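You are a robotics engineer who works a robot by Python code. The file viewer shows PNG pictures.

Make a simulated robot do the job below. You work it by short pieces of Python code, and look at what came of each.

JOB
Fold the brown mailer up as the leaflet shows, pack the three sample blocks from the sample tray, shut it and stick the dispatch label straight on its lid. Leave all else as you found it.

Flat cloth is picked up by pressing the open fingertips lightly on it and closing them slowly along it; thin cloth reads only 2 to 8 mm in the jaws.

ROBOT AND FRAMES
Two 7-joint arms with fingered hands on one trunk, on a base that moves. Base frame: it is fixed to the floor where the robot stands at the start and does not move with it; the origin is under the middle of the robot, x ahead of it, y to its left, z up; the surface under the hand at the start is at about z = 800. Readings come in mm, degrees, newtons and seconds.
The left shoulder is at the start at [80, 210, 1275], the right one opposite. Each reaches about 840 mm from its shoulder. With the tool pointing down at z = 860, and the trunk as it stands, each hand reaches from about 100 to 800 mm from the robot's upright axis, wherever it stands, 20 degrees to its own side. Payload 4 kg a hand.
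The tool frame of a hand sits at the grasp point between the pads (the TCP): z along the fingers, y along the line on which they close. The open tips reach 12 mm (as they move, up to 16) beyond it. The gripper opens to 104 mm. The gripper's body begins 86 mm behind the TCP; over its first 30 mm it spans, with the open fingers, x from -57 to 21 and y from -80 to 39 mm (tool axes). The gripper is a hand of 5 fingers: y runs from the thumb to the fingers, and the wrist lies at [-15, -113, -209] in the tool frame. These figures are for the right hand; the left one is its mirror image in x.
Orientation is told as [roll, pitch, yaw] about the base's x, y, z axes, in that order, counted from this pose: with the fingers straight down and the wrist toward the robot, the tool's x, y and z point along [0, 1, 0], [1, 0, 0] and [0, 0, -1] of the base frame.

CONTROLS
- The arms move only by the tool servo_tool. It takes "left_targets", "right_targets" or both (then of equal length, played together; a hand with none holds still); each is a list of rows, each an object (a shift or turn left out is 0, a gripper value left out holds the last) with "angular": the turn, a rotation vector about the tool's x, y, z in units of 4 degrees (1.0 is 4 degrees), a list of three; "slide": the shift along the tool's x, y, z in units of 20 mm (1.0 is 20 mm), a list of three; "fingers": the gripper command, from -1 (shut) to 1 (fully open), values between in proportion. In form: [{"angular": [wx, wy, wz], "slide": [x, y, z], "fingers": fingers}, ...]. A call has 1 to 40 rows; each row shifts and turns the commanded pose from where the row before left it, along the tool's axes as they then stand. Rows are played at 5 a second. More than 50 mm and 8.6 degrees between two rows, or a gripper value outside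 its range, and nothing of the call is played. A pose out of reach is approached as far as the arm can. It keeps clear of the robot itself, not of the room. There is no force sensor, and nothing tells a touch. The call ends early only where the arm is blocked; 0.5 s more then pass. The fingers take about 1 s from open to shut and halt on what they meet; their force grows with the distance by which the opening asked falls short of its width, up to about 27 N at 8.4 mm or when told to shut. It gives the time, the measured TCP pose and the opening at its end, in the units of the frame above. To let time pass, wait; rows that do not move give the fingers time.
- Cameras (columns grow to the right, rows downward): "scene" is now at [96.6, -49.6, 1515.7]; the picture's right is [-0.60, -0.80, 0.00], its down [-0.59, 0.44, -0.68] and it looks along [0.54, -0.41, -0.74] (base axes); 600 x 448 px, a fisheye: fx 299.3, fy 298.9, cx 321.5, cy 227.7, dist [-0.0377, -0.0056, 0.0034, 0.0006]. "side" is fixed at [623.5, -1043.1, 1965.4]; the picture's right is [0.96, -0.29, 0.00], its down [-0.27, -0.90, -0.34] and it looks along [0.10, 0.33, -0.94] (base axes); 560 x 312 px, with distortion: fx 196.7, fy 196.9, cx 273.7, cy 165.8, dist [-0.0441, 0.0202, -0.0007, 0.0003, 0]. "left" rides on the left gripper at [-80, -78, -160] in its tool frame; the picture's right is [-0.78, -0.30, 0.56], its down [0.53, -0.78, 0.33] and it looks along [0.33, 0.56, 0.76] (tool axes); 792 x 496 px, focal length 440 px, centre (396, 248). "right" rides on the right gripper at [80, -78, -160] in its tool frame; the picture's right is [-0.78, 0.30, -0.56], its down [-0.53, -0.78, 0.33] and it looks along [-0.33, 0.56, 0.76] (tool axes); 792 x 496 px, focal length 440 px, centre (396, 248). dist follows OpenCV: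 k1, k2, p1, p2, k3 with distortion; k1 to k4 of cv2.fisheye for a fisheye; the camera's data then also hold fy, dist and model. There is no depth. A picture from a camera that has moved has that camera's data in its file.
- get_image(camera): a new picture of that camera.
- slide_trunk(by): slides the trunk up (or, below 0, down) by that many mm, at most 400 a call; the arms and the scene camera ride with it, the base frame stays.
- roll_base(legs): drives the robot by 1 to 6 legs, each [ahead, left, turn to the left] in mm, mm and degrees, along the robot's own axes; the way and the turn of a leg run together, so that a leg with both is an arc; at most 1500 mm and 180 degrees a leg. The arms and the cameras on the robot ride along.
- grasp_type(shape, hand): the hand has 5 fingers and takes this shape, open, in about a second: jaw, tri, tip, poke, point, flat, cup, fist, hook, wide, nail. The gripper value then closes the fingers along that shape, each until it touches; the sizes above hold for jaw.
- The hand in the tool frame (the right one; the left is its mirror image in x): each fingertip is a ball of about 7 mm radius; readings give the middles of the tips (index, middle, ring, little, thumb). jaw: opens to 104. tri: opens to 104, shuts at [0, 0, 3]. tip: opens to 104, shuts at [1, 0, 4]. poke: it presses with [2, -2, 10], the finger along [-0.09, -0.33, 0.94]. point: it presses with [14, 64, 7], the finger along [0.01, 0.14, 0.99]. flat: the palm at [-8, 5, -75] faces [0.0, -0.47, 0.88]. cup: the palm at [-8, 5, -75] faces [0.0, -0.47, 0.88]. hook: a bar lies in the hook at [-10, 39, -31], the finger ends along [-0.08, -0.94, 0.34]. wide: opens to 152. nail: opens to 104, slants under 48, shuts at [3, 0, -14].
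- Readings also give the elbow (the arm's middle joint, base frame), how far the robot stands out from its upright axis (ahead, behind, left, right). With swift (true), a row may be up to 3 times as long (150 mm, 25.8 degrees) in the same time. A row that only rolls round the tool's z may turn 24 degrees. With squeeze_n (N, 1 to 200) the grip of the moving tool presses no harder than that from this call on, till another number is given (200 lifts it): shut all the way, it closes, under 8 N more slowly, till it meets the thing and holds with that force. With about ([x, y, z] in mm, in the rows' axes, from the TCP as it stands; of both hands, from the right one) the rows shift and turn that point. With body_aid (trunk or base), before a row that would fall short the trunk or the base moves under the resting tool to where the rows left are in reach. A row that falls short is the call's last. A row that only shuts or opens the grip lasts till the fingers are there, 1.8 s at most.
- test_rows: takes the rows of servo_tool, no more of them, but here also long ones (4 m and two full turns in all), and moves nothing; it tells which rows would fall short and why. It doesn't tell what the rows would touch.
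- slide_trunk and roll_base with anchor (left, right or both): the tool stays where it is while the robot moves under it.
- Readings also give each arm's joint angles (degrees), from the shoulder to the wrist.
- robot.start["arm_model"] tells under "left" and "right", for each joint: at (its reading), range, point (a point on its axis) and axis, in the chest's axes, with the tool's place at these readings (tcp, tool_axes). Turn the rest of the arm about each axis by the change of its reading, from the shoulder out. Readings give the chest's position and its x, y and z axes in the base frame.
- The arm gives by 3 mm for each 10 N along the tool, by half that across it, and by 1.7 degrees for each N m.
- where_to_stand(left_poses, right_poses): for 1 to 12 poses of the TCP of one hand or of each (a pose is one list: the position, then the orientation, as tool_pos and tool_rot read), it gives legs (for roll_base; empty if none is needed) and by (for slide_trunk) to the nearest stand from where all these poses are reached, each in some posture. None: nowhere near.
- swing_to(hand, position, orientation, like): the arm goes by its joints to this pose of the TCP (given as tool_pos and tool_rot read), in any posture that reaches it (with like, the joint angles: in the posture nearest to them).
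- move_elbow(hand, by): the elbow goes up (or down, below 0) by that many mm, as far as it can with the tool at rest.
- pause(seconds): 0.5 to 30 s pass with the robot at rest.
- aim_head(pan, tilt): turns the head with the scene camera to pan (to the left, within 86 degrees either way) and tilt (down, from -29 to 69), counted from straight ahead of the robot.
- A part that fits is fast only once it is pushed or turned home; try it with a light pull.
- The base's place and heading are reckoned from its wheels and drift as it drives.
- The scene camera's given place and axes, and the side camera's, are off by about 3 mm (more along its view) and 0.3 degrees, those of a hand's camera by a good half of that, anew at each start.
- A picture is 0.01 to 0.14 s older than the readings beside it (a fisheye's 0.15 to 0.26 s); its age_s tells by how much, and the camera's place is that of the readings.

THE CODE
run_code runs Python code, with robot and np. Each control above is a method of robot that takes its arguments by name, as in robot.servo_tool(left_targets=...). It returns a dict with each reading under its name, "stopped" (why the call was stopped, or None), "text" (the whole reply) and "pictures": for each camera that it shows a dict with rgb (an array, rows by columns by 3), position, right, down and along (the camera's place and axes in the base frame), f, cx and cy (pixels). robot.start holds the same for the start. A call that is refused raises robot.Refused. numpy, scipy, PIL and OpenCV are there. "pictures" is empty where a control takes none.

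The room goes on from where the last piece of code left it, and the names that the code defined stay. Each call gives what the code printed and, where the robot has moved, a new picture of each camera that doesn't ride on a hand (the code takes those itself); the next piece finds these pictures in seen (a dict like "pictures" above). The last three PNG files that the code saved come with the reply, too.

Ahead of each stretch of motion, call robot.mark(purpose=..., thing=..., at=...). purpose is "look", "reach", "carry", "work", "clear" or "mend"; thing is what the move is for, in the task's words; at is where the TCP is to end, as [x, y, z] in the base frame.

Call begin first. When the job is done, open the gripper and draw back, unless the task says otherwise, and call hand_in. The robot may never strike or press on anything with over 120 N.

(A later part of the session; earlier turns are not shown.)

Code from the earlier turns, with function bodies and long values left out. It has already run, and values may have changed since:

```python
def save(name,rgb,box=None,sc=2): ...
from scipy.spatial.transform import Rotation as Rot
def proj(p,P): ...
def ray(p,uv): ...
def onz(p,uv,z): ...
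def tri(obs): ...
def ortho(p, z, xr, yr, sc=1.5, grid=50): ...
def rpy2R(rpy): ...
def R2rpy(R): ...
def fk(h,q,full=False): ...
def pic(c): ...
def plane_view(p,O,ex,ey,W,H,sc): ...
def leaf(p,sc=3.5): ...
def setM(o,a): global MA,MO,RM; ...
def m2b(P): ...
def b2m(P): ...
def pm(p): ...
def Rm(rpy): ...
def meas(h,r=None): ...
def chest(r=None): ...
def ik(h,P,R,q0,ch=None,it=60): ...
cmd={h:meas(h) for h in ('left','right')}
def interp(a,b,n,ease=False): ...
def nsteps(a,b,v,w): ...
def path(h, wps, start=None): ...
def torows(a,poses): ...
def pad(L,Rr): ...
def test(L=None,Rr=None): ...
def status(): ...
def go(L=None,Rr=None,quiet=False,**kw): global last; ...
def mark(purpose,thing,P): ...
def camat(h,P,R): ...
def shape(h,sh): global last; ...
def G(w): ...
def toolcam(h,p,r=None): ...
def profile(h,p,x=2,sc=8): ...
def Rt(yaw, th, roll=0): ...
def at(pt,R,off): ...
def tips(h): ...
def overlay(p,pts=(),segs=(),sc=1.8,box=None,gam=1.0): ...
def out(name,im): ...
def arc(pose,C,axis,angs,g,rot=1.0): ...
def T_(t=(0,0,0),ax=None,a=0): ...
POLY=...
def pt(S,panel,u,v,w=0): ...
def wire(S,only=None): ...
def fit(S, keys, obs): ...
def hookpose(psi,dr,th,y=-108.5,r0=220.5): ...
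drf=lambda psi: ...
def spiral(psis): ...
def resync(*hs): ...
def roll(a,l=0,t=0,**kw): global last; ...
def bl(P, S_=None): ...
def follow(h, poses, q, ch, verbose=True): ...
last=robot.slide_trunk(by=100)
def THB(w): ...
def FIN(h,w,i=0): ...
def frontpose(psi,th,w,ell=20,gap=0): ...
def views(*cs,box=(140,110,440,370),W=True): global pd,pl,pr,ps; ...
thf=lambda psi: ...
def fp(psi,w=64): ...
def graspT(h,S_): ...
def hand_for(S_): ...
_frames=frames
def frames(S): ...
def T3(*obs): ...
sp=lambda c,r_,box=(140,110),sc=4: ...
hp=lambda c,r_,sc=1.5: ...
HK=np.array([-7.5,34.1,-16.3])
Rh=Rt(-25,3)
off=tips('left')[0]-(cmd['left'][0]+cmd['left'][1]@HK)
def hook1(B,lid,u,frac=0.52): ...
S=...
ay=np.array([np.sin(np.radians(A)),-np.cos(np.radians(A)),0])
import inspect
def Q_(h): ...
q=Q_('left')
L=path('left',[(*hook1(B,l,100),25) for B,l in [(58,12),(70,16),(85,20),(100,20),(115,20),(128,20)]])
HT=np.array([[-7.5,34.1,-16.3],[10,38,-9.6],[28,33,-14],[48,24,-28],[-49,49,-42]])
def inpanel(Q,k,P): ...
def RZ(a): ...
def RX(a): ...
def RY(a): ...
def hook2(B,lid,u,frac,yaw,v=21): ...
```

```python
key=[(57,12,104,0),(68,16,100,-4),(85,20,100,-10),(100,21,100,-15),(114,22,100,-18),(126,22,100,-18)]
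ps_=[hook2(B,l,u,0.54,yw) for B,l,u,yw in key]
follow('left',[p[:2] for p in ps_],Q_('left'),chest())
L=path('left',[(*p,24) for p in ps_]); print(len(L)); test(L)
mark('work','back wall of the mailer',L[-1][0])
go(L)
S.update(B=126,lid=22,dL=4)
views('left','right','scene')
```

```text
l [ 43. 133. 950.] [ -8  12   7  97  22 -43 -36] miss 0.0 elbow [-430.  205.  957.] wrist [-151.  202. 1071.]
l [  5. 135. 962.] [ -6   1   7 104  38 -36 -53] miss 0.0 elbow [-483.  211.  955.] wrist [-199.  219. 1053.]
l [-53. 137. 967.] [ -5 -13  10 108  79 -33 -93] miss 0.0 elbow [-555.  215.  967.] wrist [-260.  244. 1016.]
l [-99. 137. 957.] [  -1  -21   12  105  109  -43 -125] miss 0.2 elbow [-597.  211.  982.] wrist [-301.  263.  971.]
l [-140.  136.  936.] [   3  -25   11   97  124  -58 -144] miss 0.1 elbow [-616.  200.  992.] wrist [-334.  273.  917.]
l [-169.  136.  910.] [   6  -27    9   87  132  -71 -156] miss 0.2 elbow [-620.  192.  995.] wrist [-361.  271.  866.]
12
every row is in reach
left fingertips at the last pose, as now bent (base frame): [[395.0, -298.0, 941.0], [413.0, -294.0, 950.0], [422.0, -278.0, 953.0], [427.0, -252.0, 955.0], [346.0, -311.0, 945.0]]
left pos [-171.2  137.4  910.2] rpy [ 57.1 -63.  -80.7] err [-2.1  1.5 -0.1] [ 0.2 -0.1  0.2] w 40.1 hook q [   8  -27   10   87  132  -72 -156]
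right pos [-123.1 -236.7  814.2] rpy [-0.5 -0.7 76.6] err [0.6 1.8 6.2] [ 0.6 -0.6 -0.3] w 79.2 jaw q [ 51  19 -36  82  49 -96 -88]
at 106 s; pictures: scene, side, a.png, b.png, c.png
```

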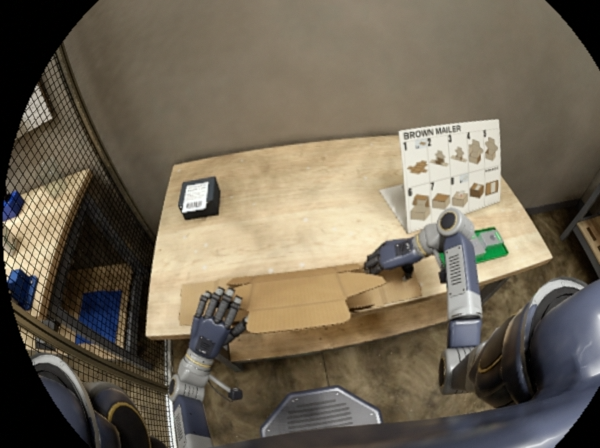

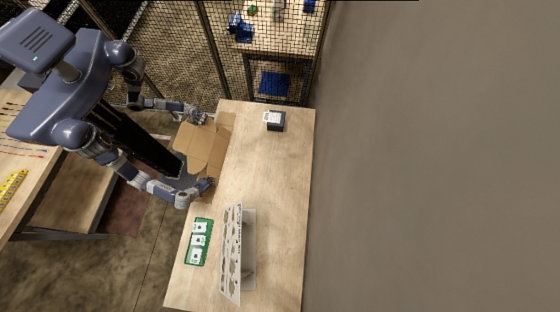

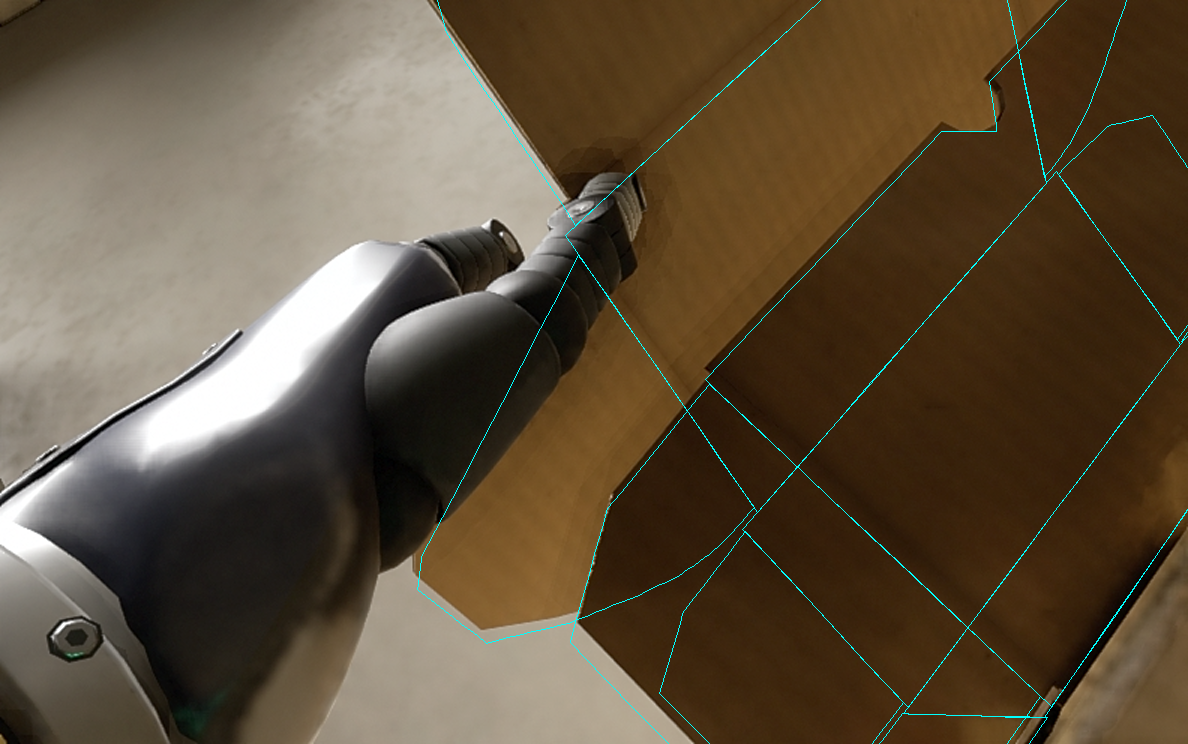

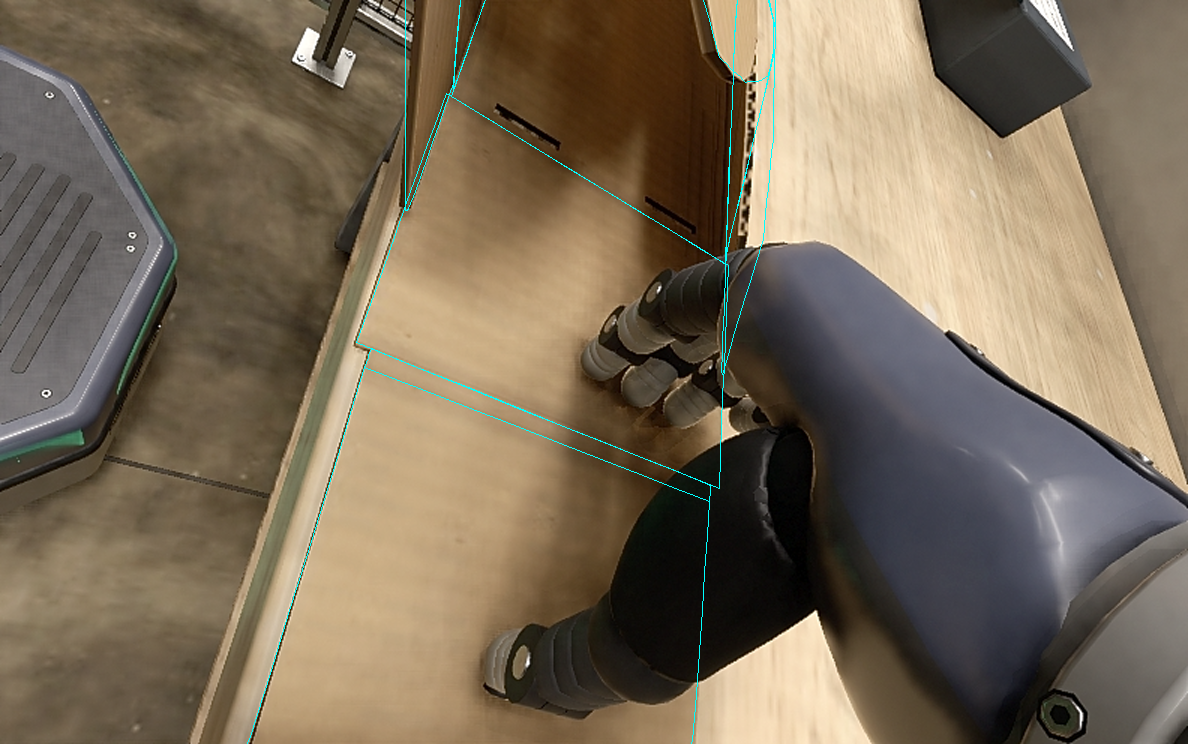

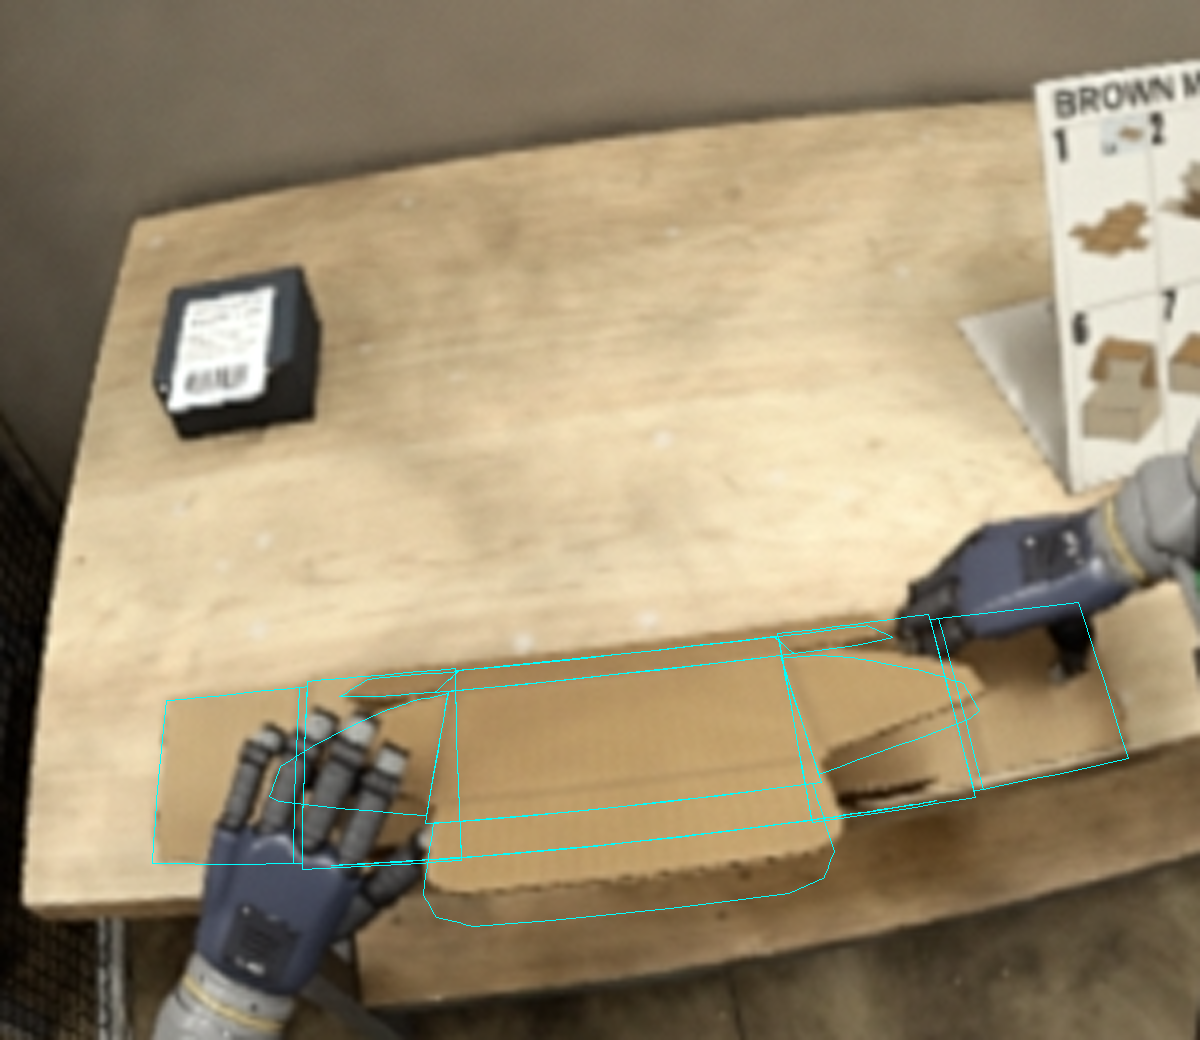

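```python
pl,pr,ps,pd=pic('left'),pic('right'),pic('scene'),pic('side')
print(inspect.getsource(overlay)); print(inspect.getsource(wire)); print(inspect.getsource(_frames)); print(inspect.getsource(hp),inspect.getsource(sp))
out('a.png',overlay(ps,sc=6,box=(180,240,400,350)))
out('b.png',overlay(pd,segs=wire(S),sc=12,box=(160,100,250,200)))
out('c.png',overlay(pr,sc=4,box=(400,0,640,200),gam=0.6))
```

```text
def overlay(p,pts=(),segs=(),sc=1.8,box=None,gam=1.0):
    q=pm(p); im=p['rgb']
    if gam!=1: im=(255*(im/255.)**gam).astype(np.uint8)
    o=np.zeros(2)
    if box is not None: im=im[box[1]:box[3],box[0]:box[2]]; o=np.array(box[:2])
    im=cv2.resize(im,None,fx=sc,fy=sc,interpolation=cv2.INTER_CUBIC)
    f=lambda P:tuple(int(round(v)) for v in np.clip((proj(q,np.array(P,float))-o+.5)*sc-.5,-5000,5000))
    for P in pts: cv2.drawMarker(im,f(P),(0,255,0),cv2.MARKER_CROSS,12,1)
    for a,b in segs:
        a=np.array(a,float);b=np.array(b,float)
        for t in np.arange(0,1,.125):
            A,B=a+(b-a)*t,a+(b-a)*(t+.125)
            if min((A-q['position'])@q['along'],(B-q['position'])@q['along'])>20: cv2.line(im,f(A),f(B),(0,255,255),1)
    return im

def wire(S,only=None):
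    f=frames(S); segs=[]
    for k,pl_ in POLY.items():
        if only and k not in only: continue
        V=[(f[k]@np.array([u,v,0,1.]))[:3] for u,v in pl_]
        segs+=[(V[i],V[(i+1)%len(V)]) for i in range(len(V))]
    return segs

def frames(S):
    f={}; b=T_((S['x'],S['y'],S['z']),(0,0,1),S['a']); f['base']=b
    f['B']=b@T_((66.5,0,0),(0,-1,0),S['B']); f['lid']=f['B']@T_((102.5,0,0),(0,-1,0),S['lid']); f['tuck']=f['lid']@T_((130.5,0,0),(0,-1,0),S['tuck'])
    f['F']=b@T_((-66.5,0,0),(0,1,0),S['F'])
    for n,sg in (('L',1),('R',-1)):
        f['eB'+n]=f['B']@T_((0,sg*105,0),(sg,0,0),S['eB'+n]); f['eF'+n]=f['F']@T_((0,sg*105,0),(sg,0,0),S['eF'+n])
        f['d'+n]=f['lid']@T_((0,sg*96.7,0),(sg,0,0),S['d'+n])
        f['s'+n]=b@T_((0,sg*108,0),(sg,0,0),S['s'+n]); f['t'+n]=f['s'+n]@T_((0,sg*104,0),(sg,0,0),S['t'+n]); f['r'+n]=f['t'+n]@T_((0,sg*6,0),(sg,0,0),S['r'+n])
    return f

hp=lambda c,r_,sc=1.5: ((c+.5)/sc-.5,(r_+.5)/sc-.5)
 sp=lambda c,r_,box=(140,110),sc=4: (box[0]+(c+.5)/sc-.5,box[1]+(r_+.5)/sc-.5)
at 106 s; pictures: a.png, b.png, c.png
```

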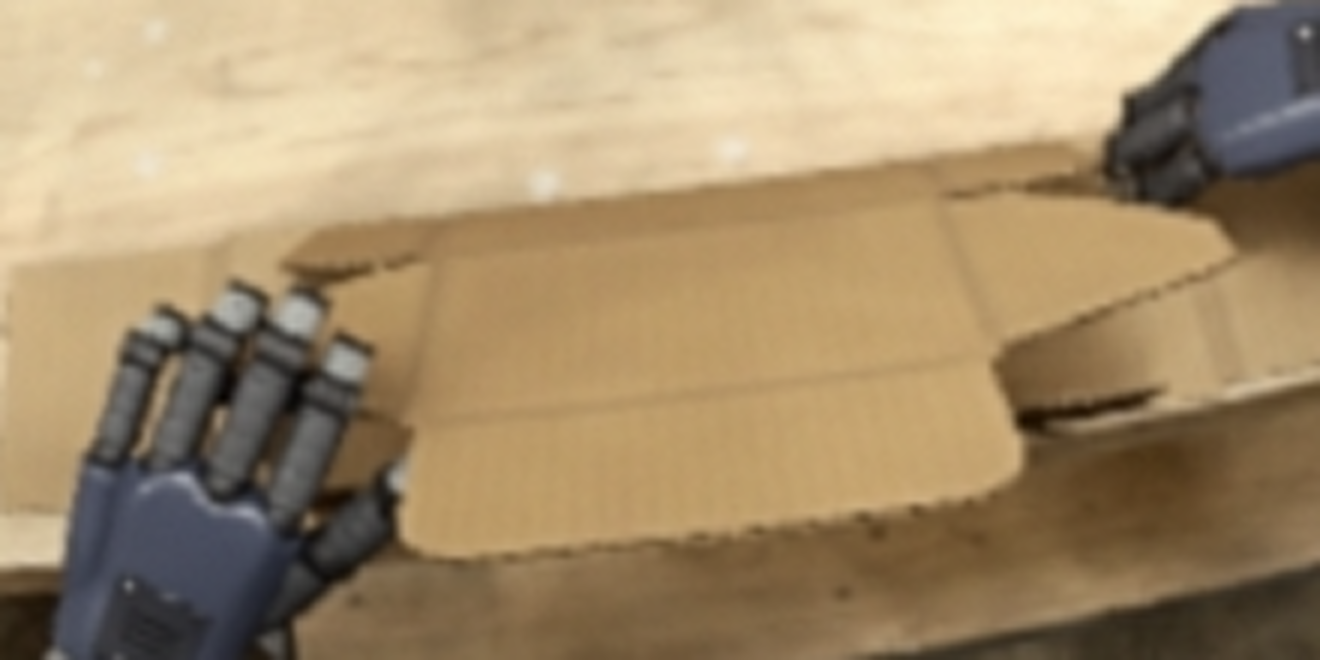

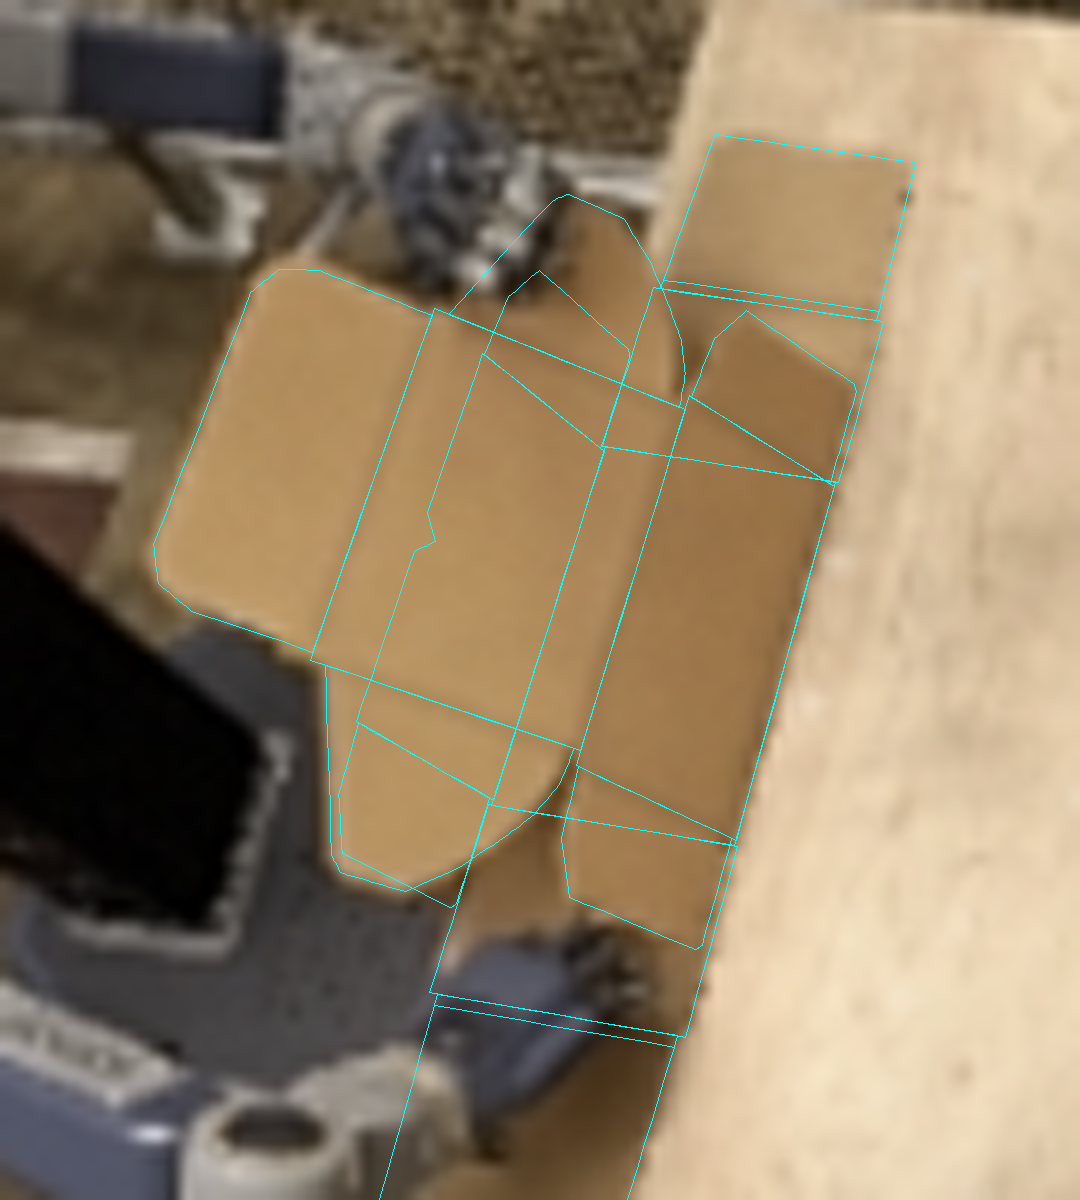

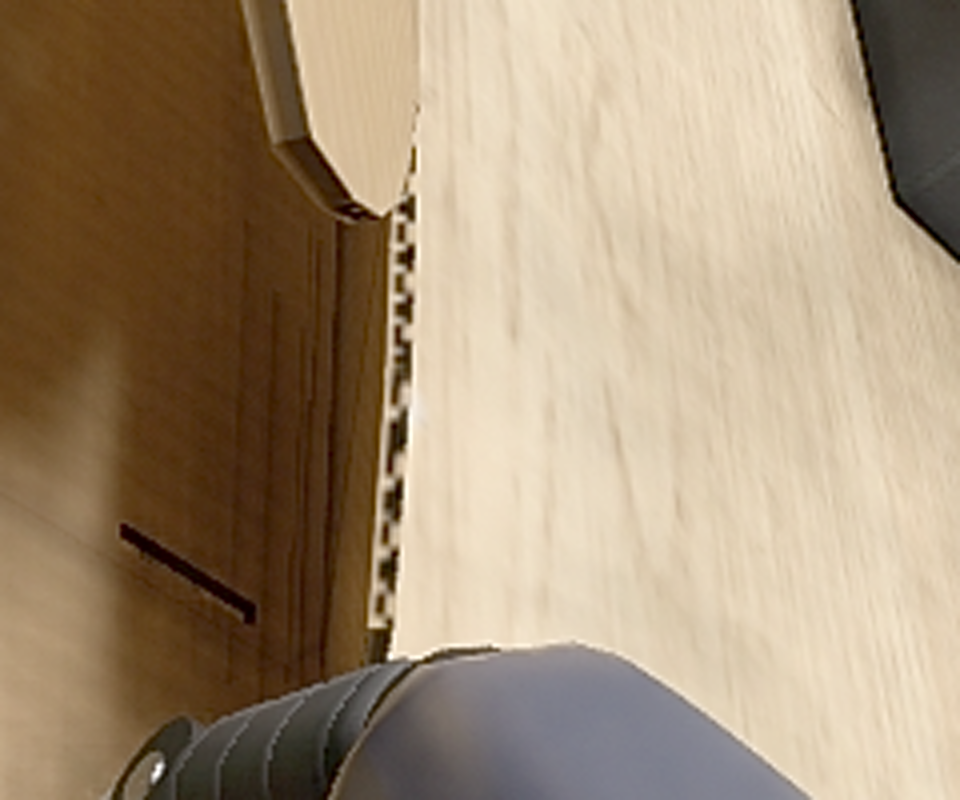

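```python
print({k:v for k,v in POLY.items() if k in('eBR','dR','dL','tuck','lid','F','eFL','rR','sR')})
s6=lambda c,r_:(180+(c+.5)/6-.5,240+(r_+.5)/6-.5+1.25)
r4=lambda c,r_:(400+(c+.5)/4-.5,(r_+.5)/4-.5)
for k in ('eBR','dR'):
    print(k,[(uv,((proj(pm(pr),pt(S,k,*uv))-[400,0])*4).round().tolist()) for uv in POLY[k]])
print('dL',[(uv,((proj(pm(pl),pt(S,'dL',*uv)))*1.5).round().tolist()) for uv in POLY['dL']])
```

```text
{'F': [(0, -105), (-102.5, -105), (-102.5, -11), (-92, 0), (-102.5, 11), (-102.5, 105), (0, 105)], 'lid': [(0, -96.7), (130.5, -96.7), (130.5, 96.7), (0, 96.7)], 'tuck': [(0, -92.5), (55, -92.5), (72, -85), (79.5, -68), (79.5, 68), (72, 85), (55, 92.5), (0, 92.5)], 'eFL': [(-3, 0), (-3, 59), (-6, 62.5), (-85, 62.5), (-98.5, 37), (-101, 0)], 'dL': [(3, 0), (5, 20), (12, 38), (22, 53), (38, 74), (58, 93), (88, 93), (94, 86), (123.5, 0)], 'eBR': [(3, 0), (3, -59), (6, -62.5), (85, -62.5), (98.5, -37), (101, 0)], 'dR': [(3, 0), (5, -20), (12, -38), (22, -53), (38, -74), (58, -93), (88, -93), (94, -86), (123.5, 0)], 'sR': [(-68.3, 0), (68.3, 0), (68.3, -104), (-68.3, -104)], 'rR': [(-64, 0), (64, 0), (61, -101.5), (-61, -101.5)]}
eBR [((3, 0), [335.0, 677.0]), ((3, -59), [322.0, 985.0]), ((6, -62.5), [324.0, 995.0]), ((85, -62.5), [433.0, 636.0]), ((98.5, -37), [460.0, 371.0]), ((101, 0), [464.0, 133.0])]
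dR [((3, 0), [462.0, 55.0]), ((5, -20), [459.0, 148.0]), ((12, -38), [447.0, 200.0]), ((22, -53), [427.0, 214.0]), ((38, -74), [386.0, 217.0]), ((58, -93), [318.0, 152.0]), ((88, -93), [182.0, -329.0]), ((94, -86), [158.0, -517.0]), ((123.5, 0), [123.0, -1660.0])]
dL [((3, 0), [753.0, 507.0]), ((5, 20), [718.0, 546.0]), ((12, 38), [678.0, 576.0]), ((22, 53), [636.0, 595.0]), ((38, 74), [567.0, 623.0]), ((58, 93), [486.0, 642.0]), ((88, 93), [417.0, 589.0]), ((94, 86), [421.0, 556.0]), ((123.5, 0), [578.0, 254.0])]
at 106 s; pictures: none, as the robot has not moved
```

```python
obs=[(pr,'eBR',(85,-62.5),r4(380,630)),(pr,'dR',(58,-93),r4(290,143)),(pr,'dR',(38,-74),r4(347,212)),
 (pl,'dL',(58,93),hp(483,630)),(pl,'dL',(88,93),hp(413,571)),
 (ps,'lid',(130.5,-96.7),s6(993,355)),(ps,'lid',(130.5,96.7),s6(410,425)),(ps,'lid',(0,-96.7),s6(942,202)),(ps,'lid',(0,96.7),s6(435,258))]
Q=fit(S,['B','lid','dL','dR'],obs)
Q=fit(S,['B','lid','dL','dR','x','a'],obs)
Q=fit(S,['B','lid','dL','dR'],obs[:5])
Q=fit(S,['B','lid'],obs[5:])
print(inpanel(Q,'dL',tips('left')).round(1))
print(ps['position'],ps.get('age_s'),b2m(ps['position']))
```

```text
{'B': 129.0, 'lid': 12.1, 'dL': 3.6, 'dR': 2.0} res [ 2.9  1.1  0.2 -2.  -0.9 -0.9 -3.3  2.8 -4.6  2.  -0.3  1.  -3.2 -0.1
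 -1.8  1.2 -0.1  0.8]
{'B': 130.7, 'lid': 11.1, 'dL': -1.2, 'dR': 0.7, 'x': -114.1, 'a': -2.6} res [ 0.8  3.1  0.5 -0.9 -0.9  0.9 -2.9  0.1 -2.2  2.2 -1.2  1.6 -3.7 -0.9
 -1.9  1.3 -0.1 -0.3]
{'B': 129.2, 'lid': 12.6, 'dL': 3.0, 'dR': 1.5} res [ 2.5  1.   0.1 -2.  -0.8 -0.9 -3.5  2.6 -4.7  2.2]
{'B': 127.8, 'lid': 14.5} res [-0.3  0.9 -3.1 -0.2 -1.9  0.2 -0.3 -0.2]
[[ 95.2  23.6  -1.2]
 [ 90.9  35.1 -18. ]
 [ 91.1  53.  -21.8]
 [ 98.6  78.5 -20.2]
 [128.1  -8.3  21.1]]
[ 106.6 -314.2 1489. ] 0.214 [-443.40798252  -11.86586902 1489.        ]
at 106 s; pictures: none, as the robot has not moved
```

```python
key=[(114,17,100,-18),(100,9,100,-18),(86,0,102,-18)]
ps_=[hook2(B,l,u,0.54,yw) for B,l,u,yw in key]
L=path('left',[(*p,28) for p in ps_]); print(len(L))
mark('work','back wall of the mailer',L[-1][0])
go(L)
S.update(B=88,lid=0,dL=0)
views('left','right','scene')
print(inpanel(S,'dL',tips('left')).round(1))
```

```text
8
left pos [-27.4 139.4 970.7] rpy [ 18.8 -38.6 -50.1] err [-3.5  2.1 -0.5] [ 0.  -0.1 -0. ] w 40.1 hook q [-10   2  22 105  61 -56 -75]
right pos [-122.8 -236.9  814.5] rpy [-0.6 -0.7 76.7] err [0.9 1.6 6.5] [ 0.5 -0.7 -0.2] w 80.7 jaw q [ 51  19 -36  82  49 -96 -88]
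[[ 98.3  25.  -14.7]
 [102.   36.  -32.4]
 [106.2  53.6 -35.5]
 [116.1  77.8 -30.7]
 [115.  -10.7  17.1]]
at 108 s; pictures: scene, side, a.png, b.png, c.png
```

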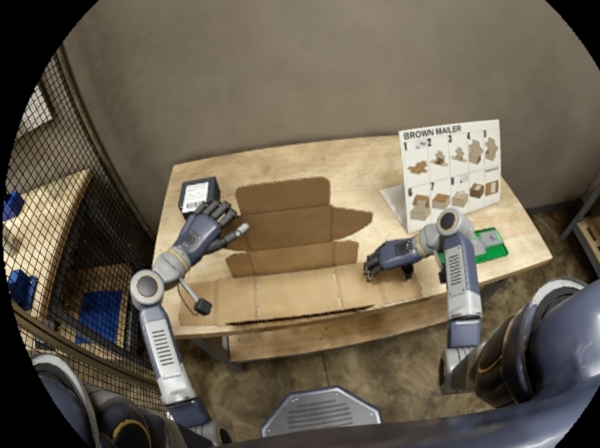

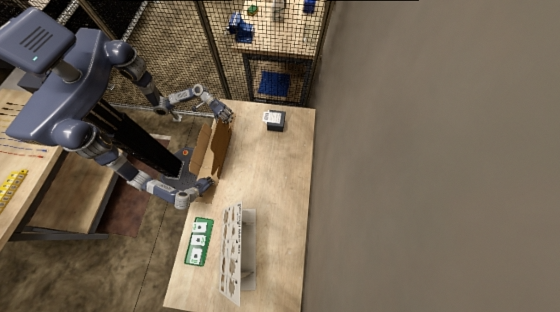

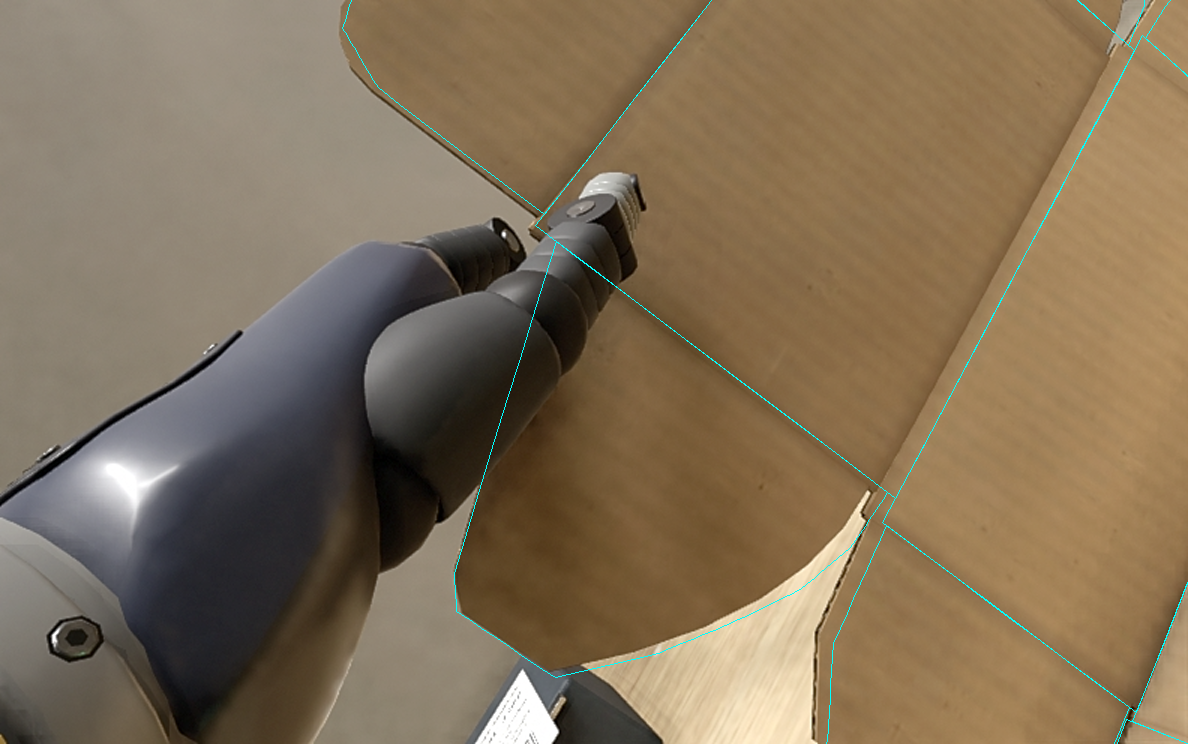

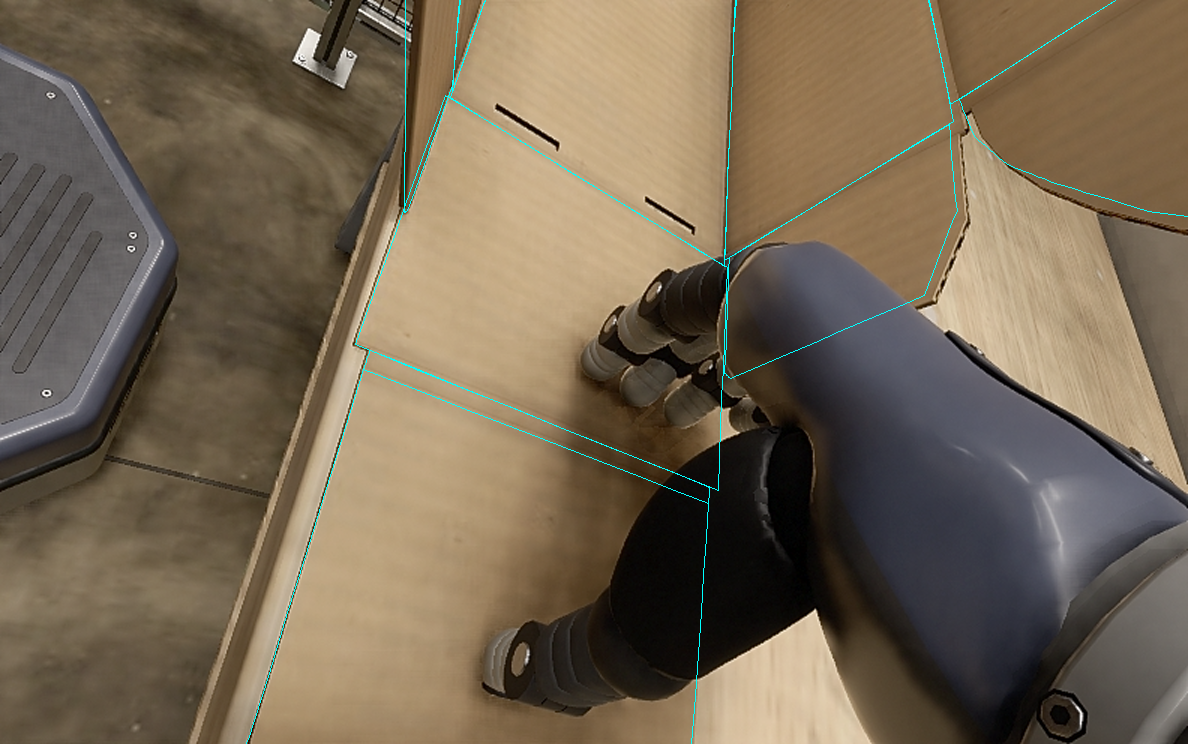

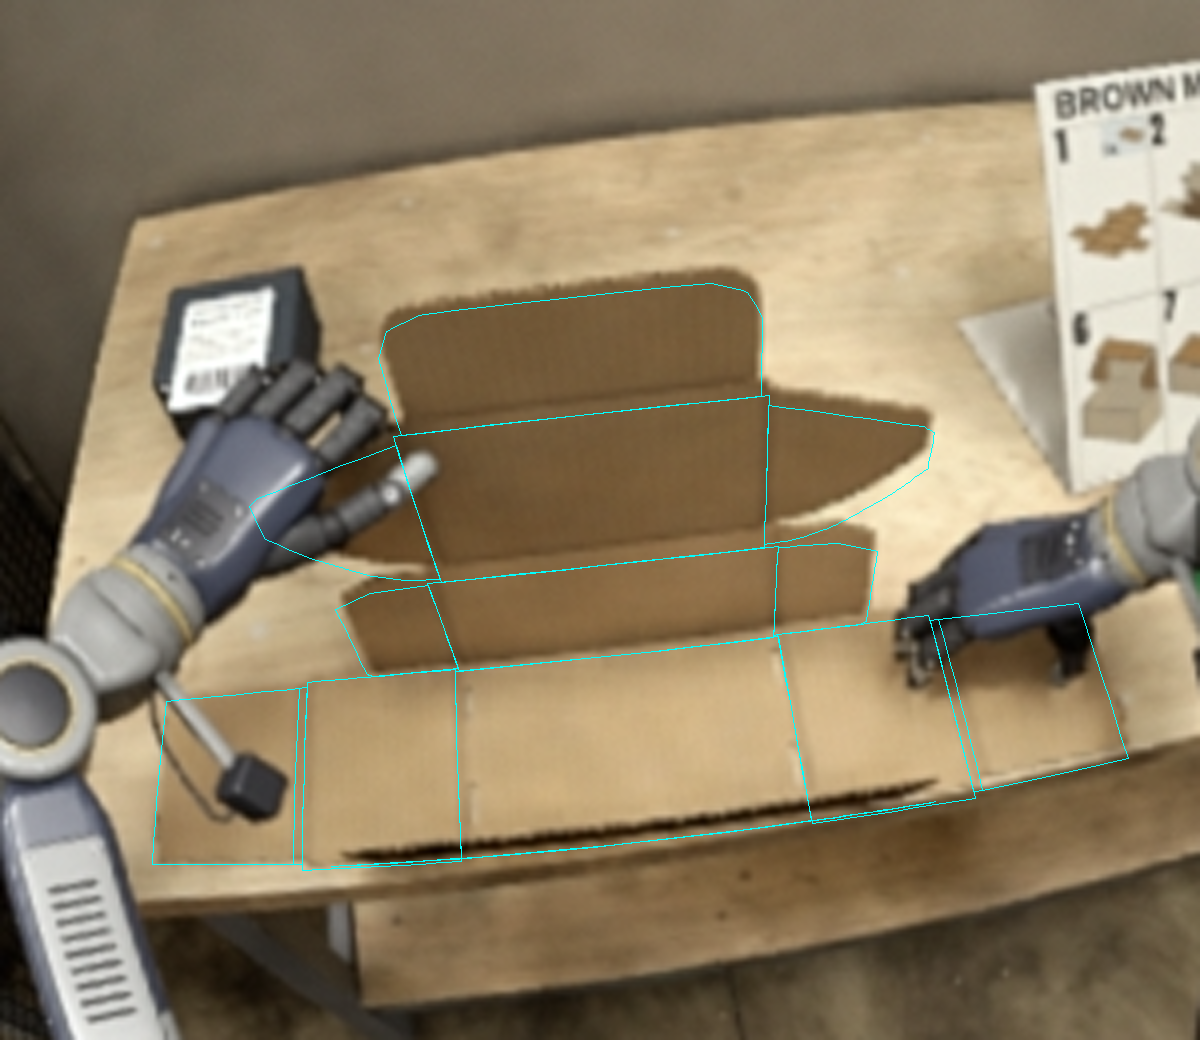

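```python
obs=[(pr,'eBR',(85,-62.5),hp(932,303)),(pr,'eBR',(98.5,-37),hp(967,221)),(pr,'dR',(3,0),hp(971,112)),
 (pl,'dL',(58,93),hp(553,673)),(pl,'dL',(88,93),hp(456,610)),(pl,'dL',(3,0),hp(868,490)),(pl,'lid',(130.5,96.7),hp(531,230)),(pl,'eBL',(98.5,37),hp(817,635)),(pl,'tuck',(72,85),hp(342,20)),
 (ps,'lid',(130.5,-96.7),sp(768,380+5)),(ps,'dR',(88,-93),sp(932,413+5))]
Q=fit(S,['B','lid','dL','dR','tuck'],obs)
print(inpanel(Q,'dL',tips('left')).round(1))
Q2=fit(S,['B','lid','dL','dR','tuck','x','a','y'],obs+[(pl,'base',(66.5,108),hp(1131,710)),(pr,'sR',(-68.3,-104),hp(355,345))])
print(inpanel(Q2,'dL',tips('left')).round(1))
```

```text
{'B': 83.6, 'lid': 5.7, 'dL': 1.6, 'dR': -2.9, 'tuck': 5.6} res [ 1.8  1.1  0.9  1.1 -0.7  0.2  0.3  0.1  1.1 -0.7  2.5  1.1  2.   1.3
  1.2  1.4  0.6 -0.  -0.2  1.1 -0.6  0.2]
[[ 98.4  24.7 -10. ]
 [101.7  35.2 -28.1]
 [105.7  52.7 -31.8]
 [115.8  77.  -27.8]
 [115.9 -10.1  22.3]]
{'B': 84.4, 'lid': 4.8, 'dL': 2.9, 'dR': -3.4, 'tuck': 5.9, 'x': -117.4, 'a': -2.0, 'y': -0.9} res [ 1.2  1.   0.4  0.8 -1.  -0.1  1.1 -0.3  1.5 -1.4  2.1  0.2  2.   0.9
  0.5  0.   1.1 -0.1  0.   1.1 -0.5  0.2 -2.8  5.5  0.3 -1.2]
[[ 98.3  24.9  -9.8]
 [101.6  35.1 -28. ]
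 [105.7  52.6 -32. ]
 [115.7  77.  -28.5]
 [115.7  -9.3  23.2]]
at 108 s; pictures: none, as the robot has not moved
```

```python
S=Q2
P,R=cmd['left']
L=path('left',[(P+[13,3,2],RZ(-5)@R,None,15)])
mark('clear','lid of the mailer',L[-1][0])
go(L)
views('left','right','scene')
print(inpanel(S,'dL',tips('left')).round(1))
```

```text
left pos [-14.  142.1 975.2] rpy [ 18.8 -38.6 -55. ] err [-3.1  1.8  2. ] [ 0.  -0.1  0.1] w 40.1 hook q [ -7   8  24 100  63 -64 -79]
right pos [-123.9 -237.9  813. ] rpy [-0.4 -0.8 76.8] err [-0.2  0.6  5. ] [ 0.7 -0.6 -0.1] w 79.5 jaw q [ 51  19 -36  82  49 -96 -88]
[[102.9  27.5 -21.3]
 [106.3  36.1 -40.4]
 [110.4  53.1 -45.9]
 [120.4  77.7 -44.4]
 [120.3  -3.8  14.5]]
at 109 s; pictures: scene, side, a.png, b.png, c.png
```

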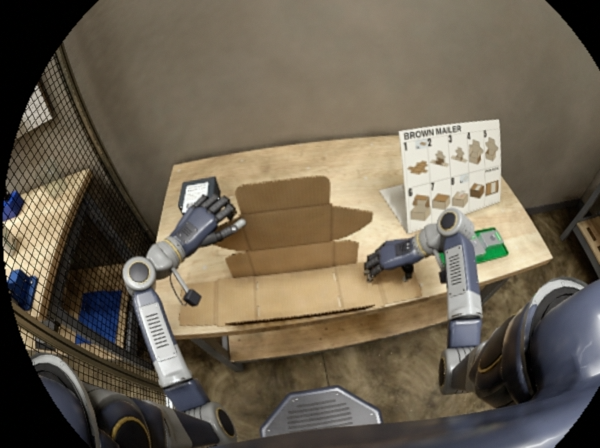

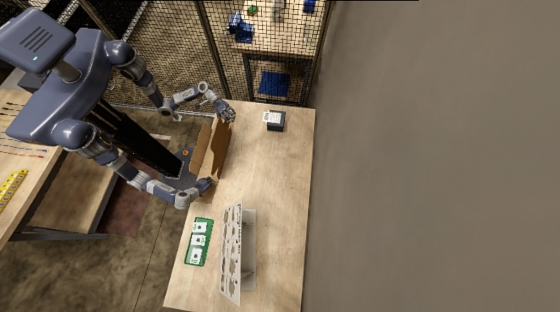

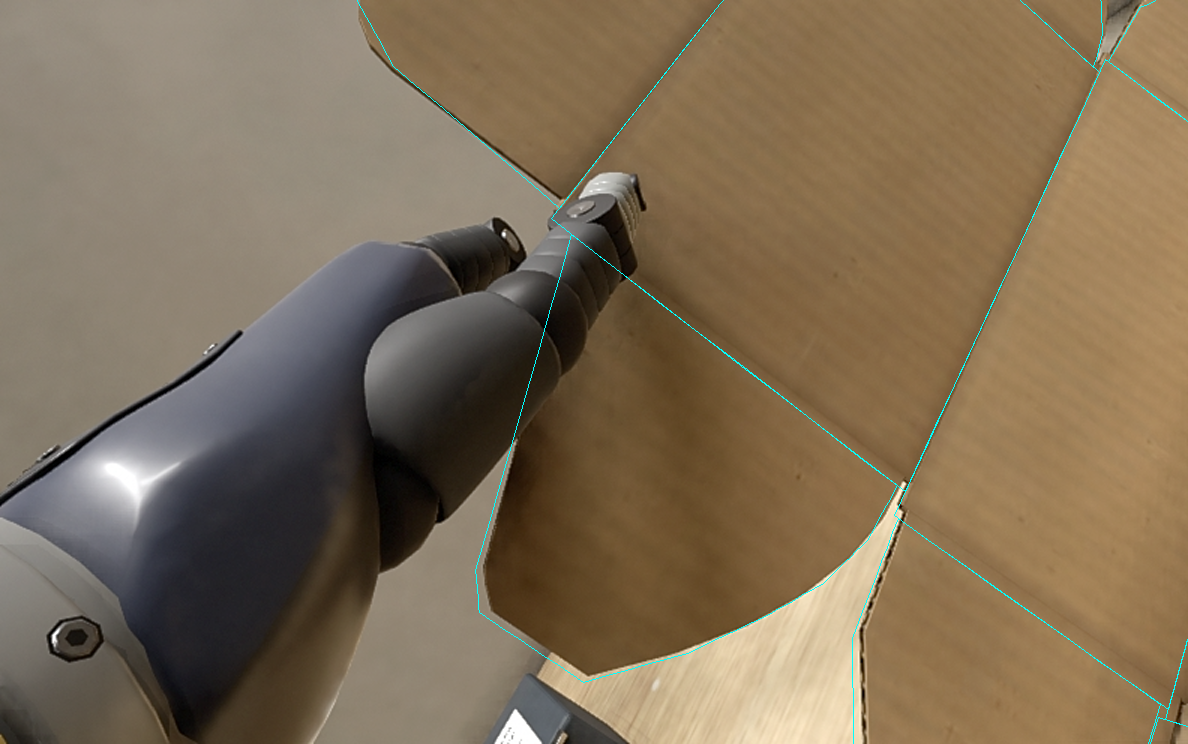

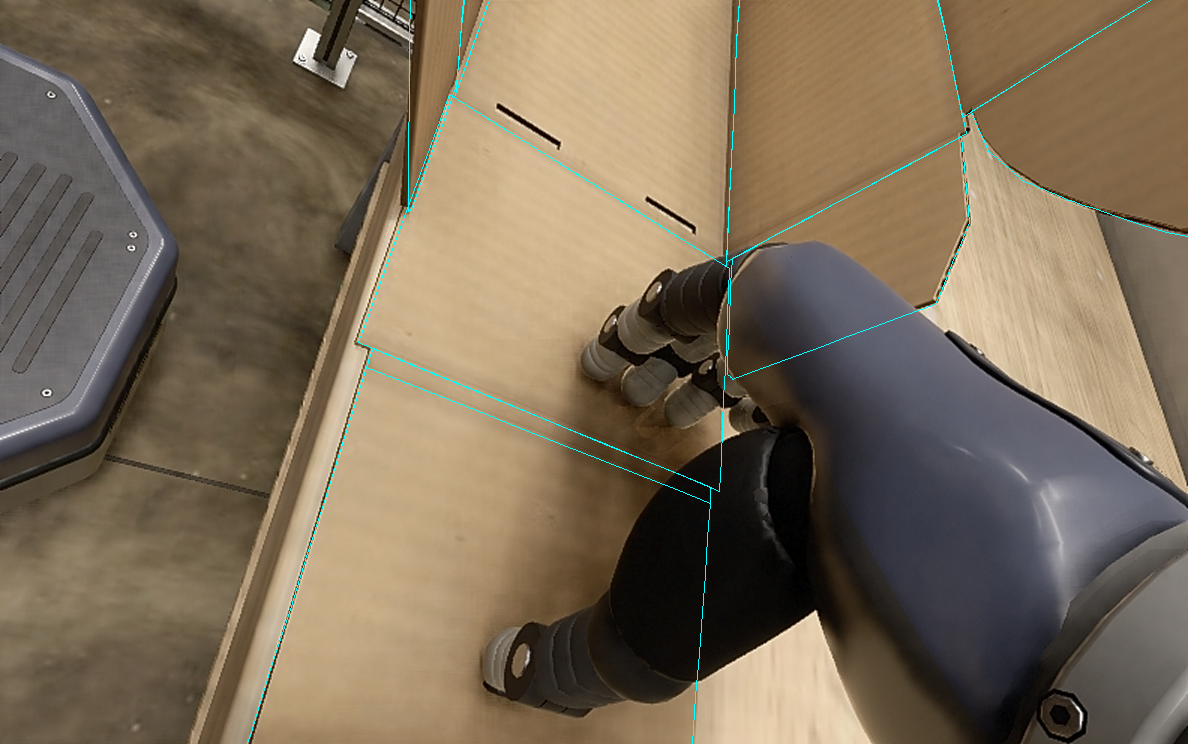

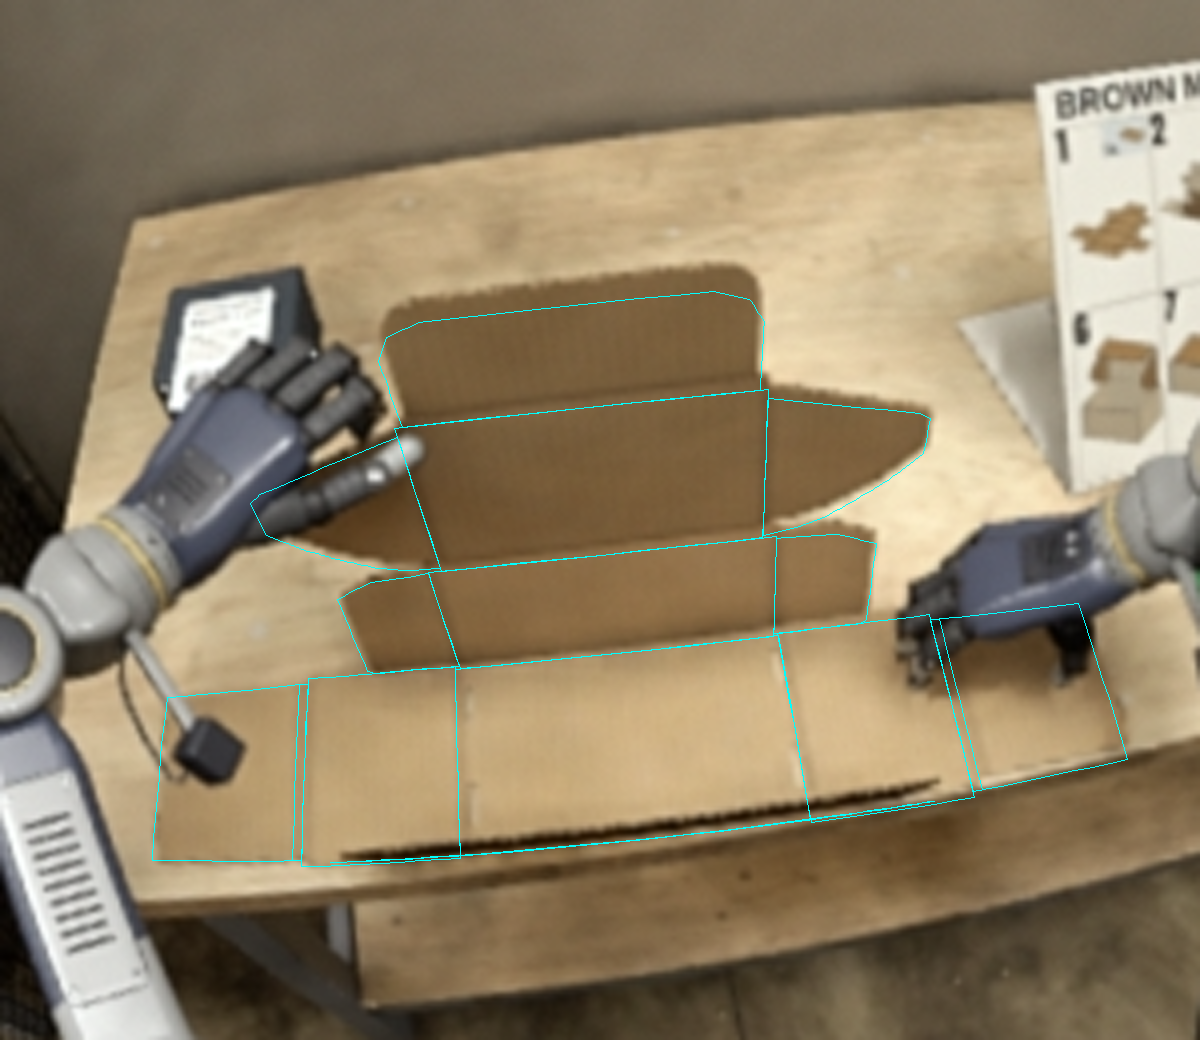

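```python
S.update(B=83.8,lid=4,dL=0,dR=0,tuck=2)
P,R=cmd['left']
Rf=Rt(-30,42)
L=path('left',[(P+[0,6,32],R,None,25),(P+[-70,16,44],R,None,40),((-205,120,1000),Rt(-35,42),None,45)])
follow('left',[L[-1][:2],((-245,55,885),Rf),((-140,55,880),Rf)],Q_('left'),chest())
mark('clear','lid of the mailer',L[-1][0])
go(L)
shape('left','wide'); status(); print(last['left_fingertips'])
views('left','right','scene')
```

```text
l [-205.  120. 1000.] [ -4 -39  17 133  81 -46 -72] miss 0.1 elbow [-675.  220. 1035.] wrist [-380.  261. 1080.]
l [-245.   55.  885.] [   8  -50   -8  114  105  -31 -122] miss 0.2 elbow [-711.  180. 1077.] wrist [-432.  180.  965.]
l [-140.   55.  880.] [ -2 -27  -6 106  85 -22 -92] miss 0.1 elbow [-623.  218.  996.] wrist [-327.  180.  959.]
left pos [-207.3  121.3 1000.3] rpy [  0.1 -42.2 -35.1] err [-2.3  1.3  0.3] [-0.1 -0.2 -0. ] w 40.1 hook q [ -1 -40  16 133  82 -49 -74]
right pos [-123.9 -237.6  813.1] rpy [-0.5 -0.7 76.9] err [-0.2  0.9  5.1] [ 0.6 -0.6  0. ] w 80.3 jaw q [ 51  19 -36  82  49 -96 -88]
left pos [-207.4  121.3 1000.1] rpy [  0.2 -42.2 -35.1] err [-2.4  1.3  0.1] [ 0.  -0.2  0. ] w 129.0 wide q [ -1 -40  16 133  82 -49 -75]
right pos [-123.7 -237.5  813.4] rpy [-0.6 -1.  76.8] err [-0.   1.   5.4] [ 0.8 -0.8 -0.1] w 80.9 jaw q [ 51  19 -36  82  49 -96 -88]
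[[-5.7, 82.8, -14.4], [11.7, 80.1, -11.5], [26.5, 79.8, -14.0], [45.7, 74.2, -34.1], [-9.1, -78.3, -9.0]]
at 112 s; pictures: scene, side, a.png, b.png, c.png
```

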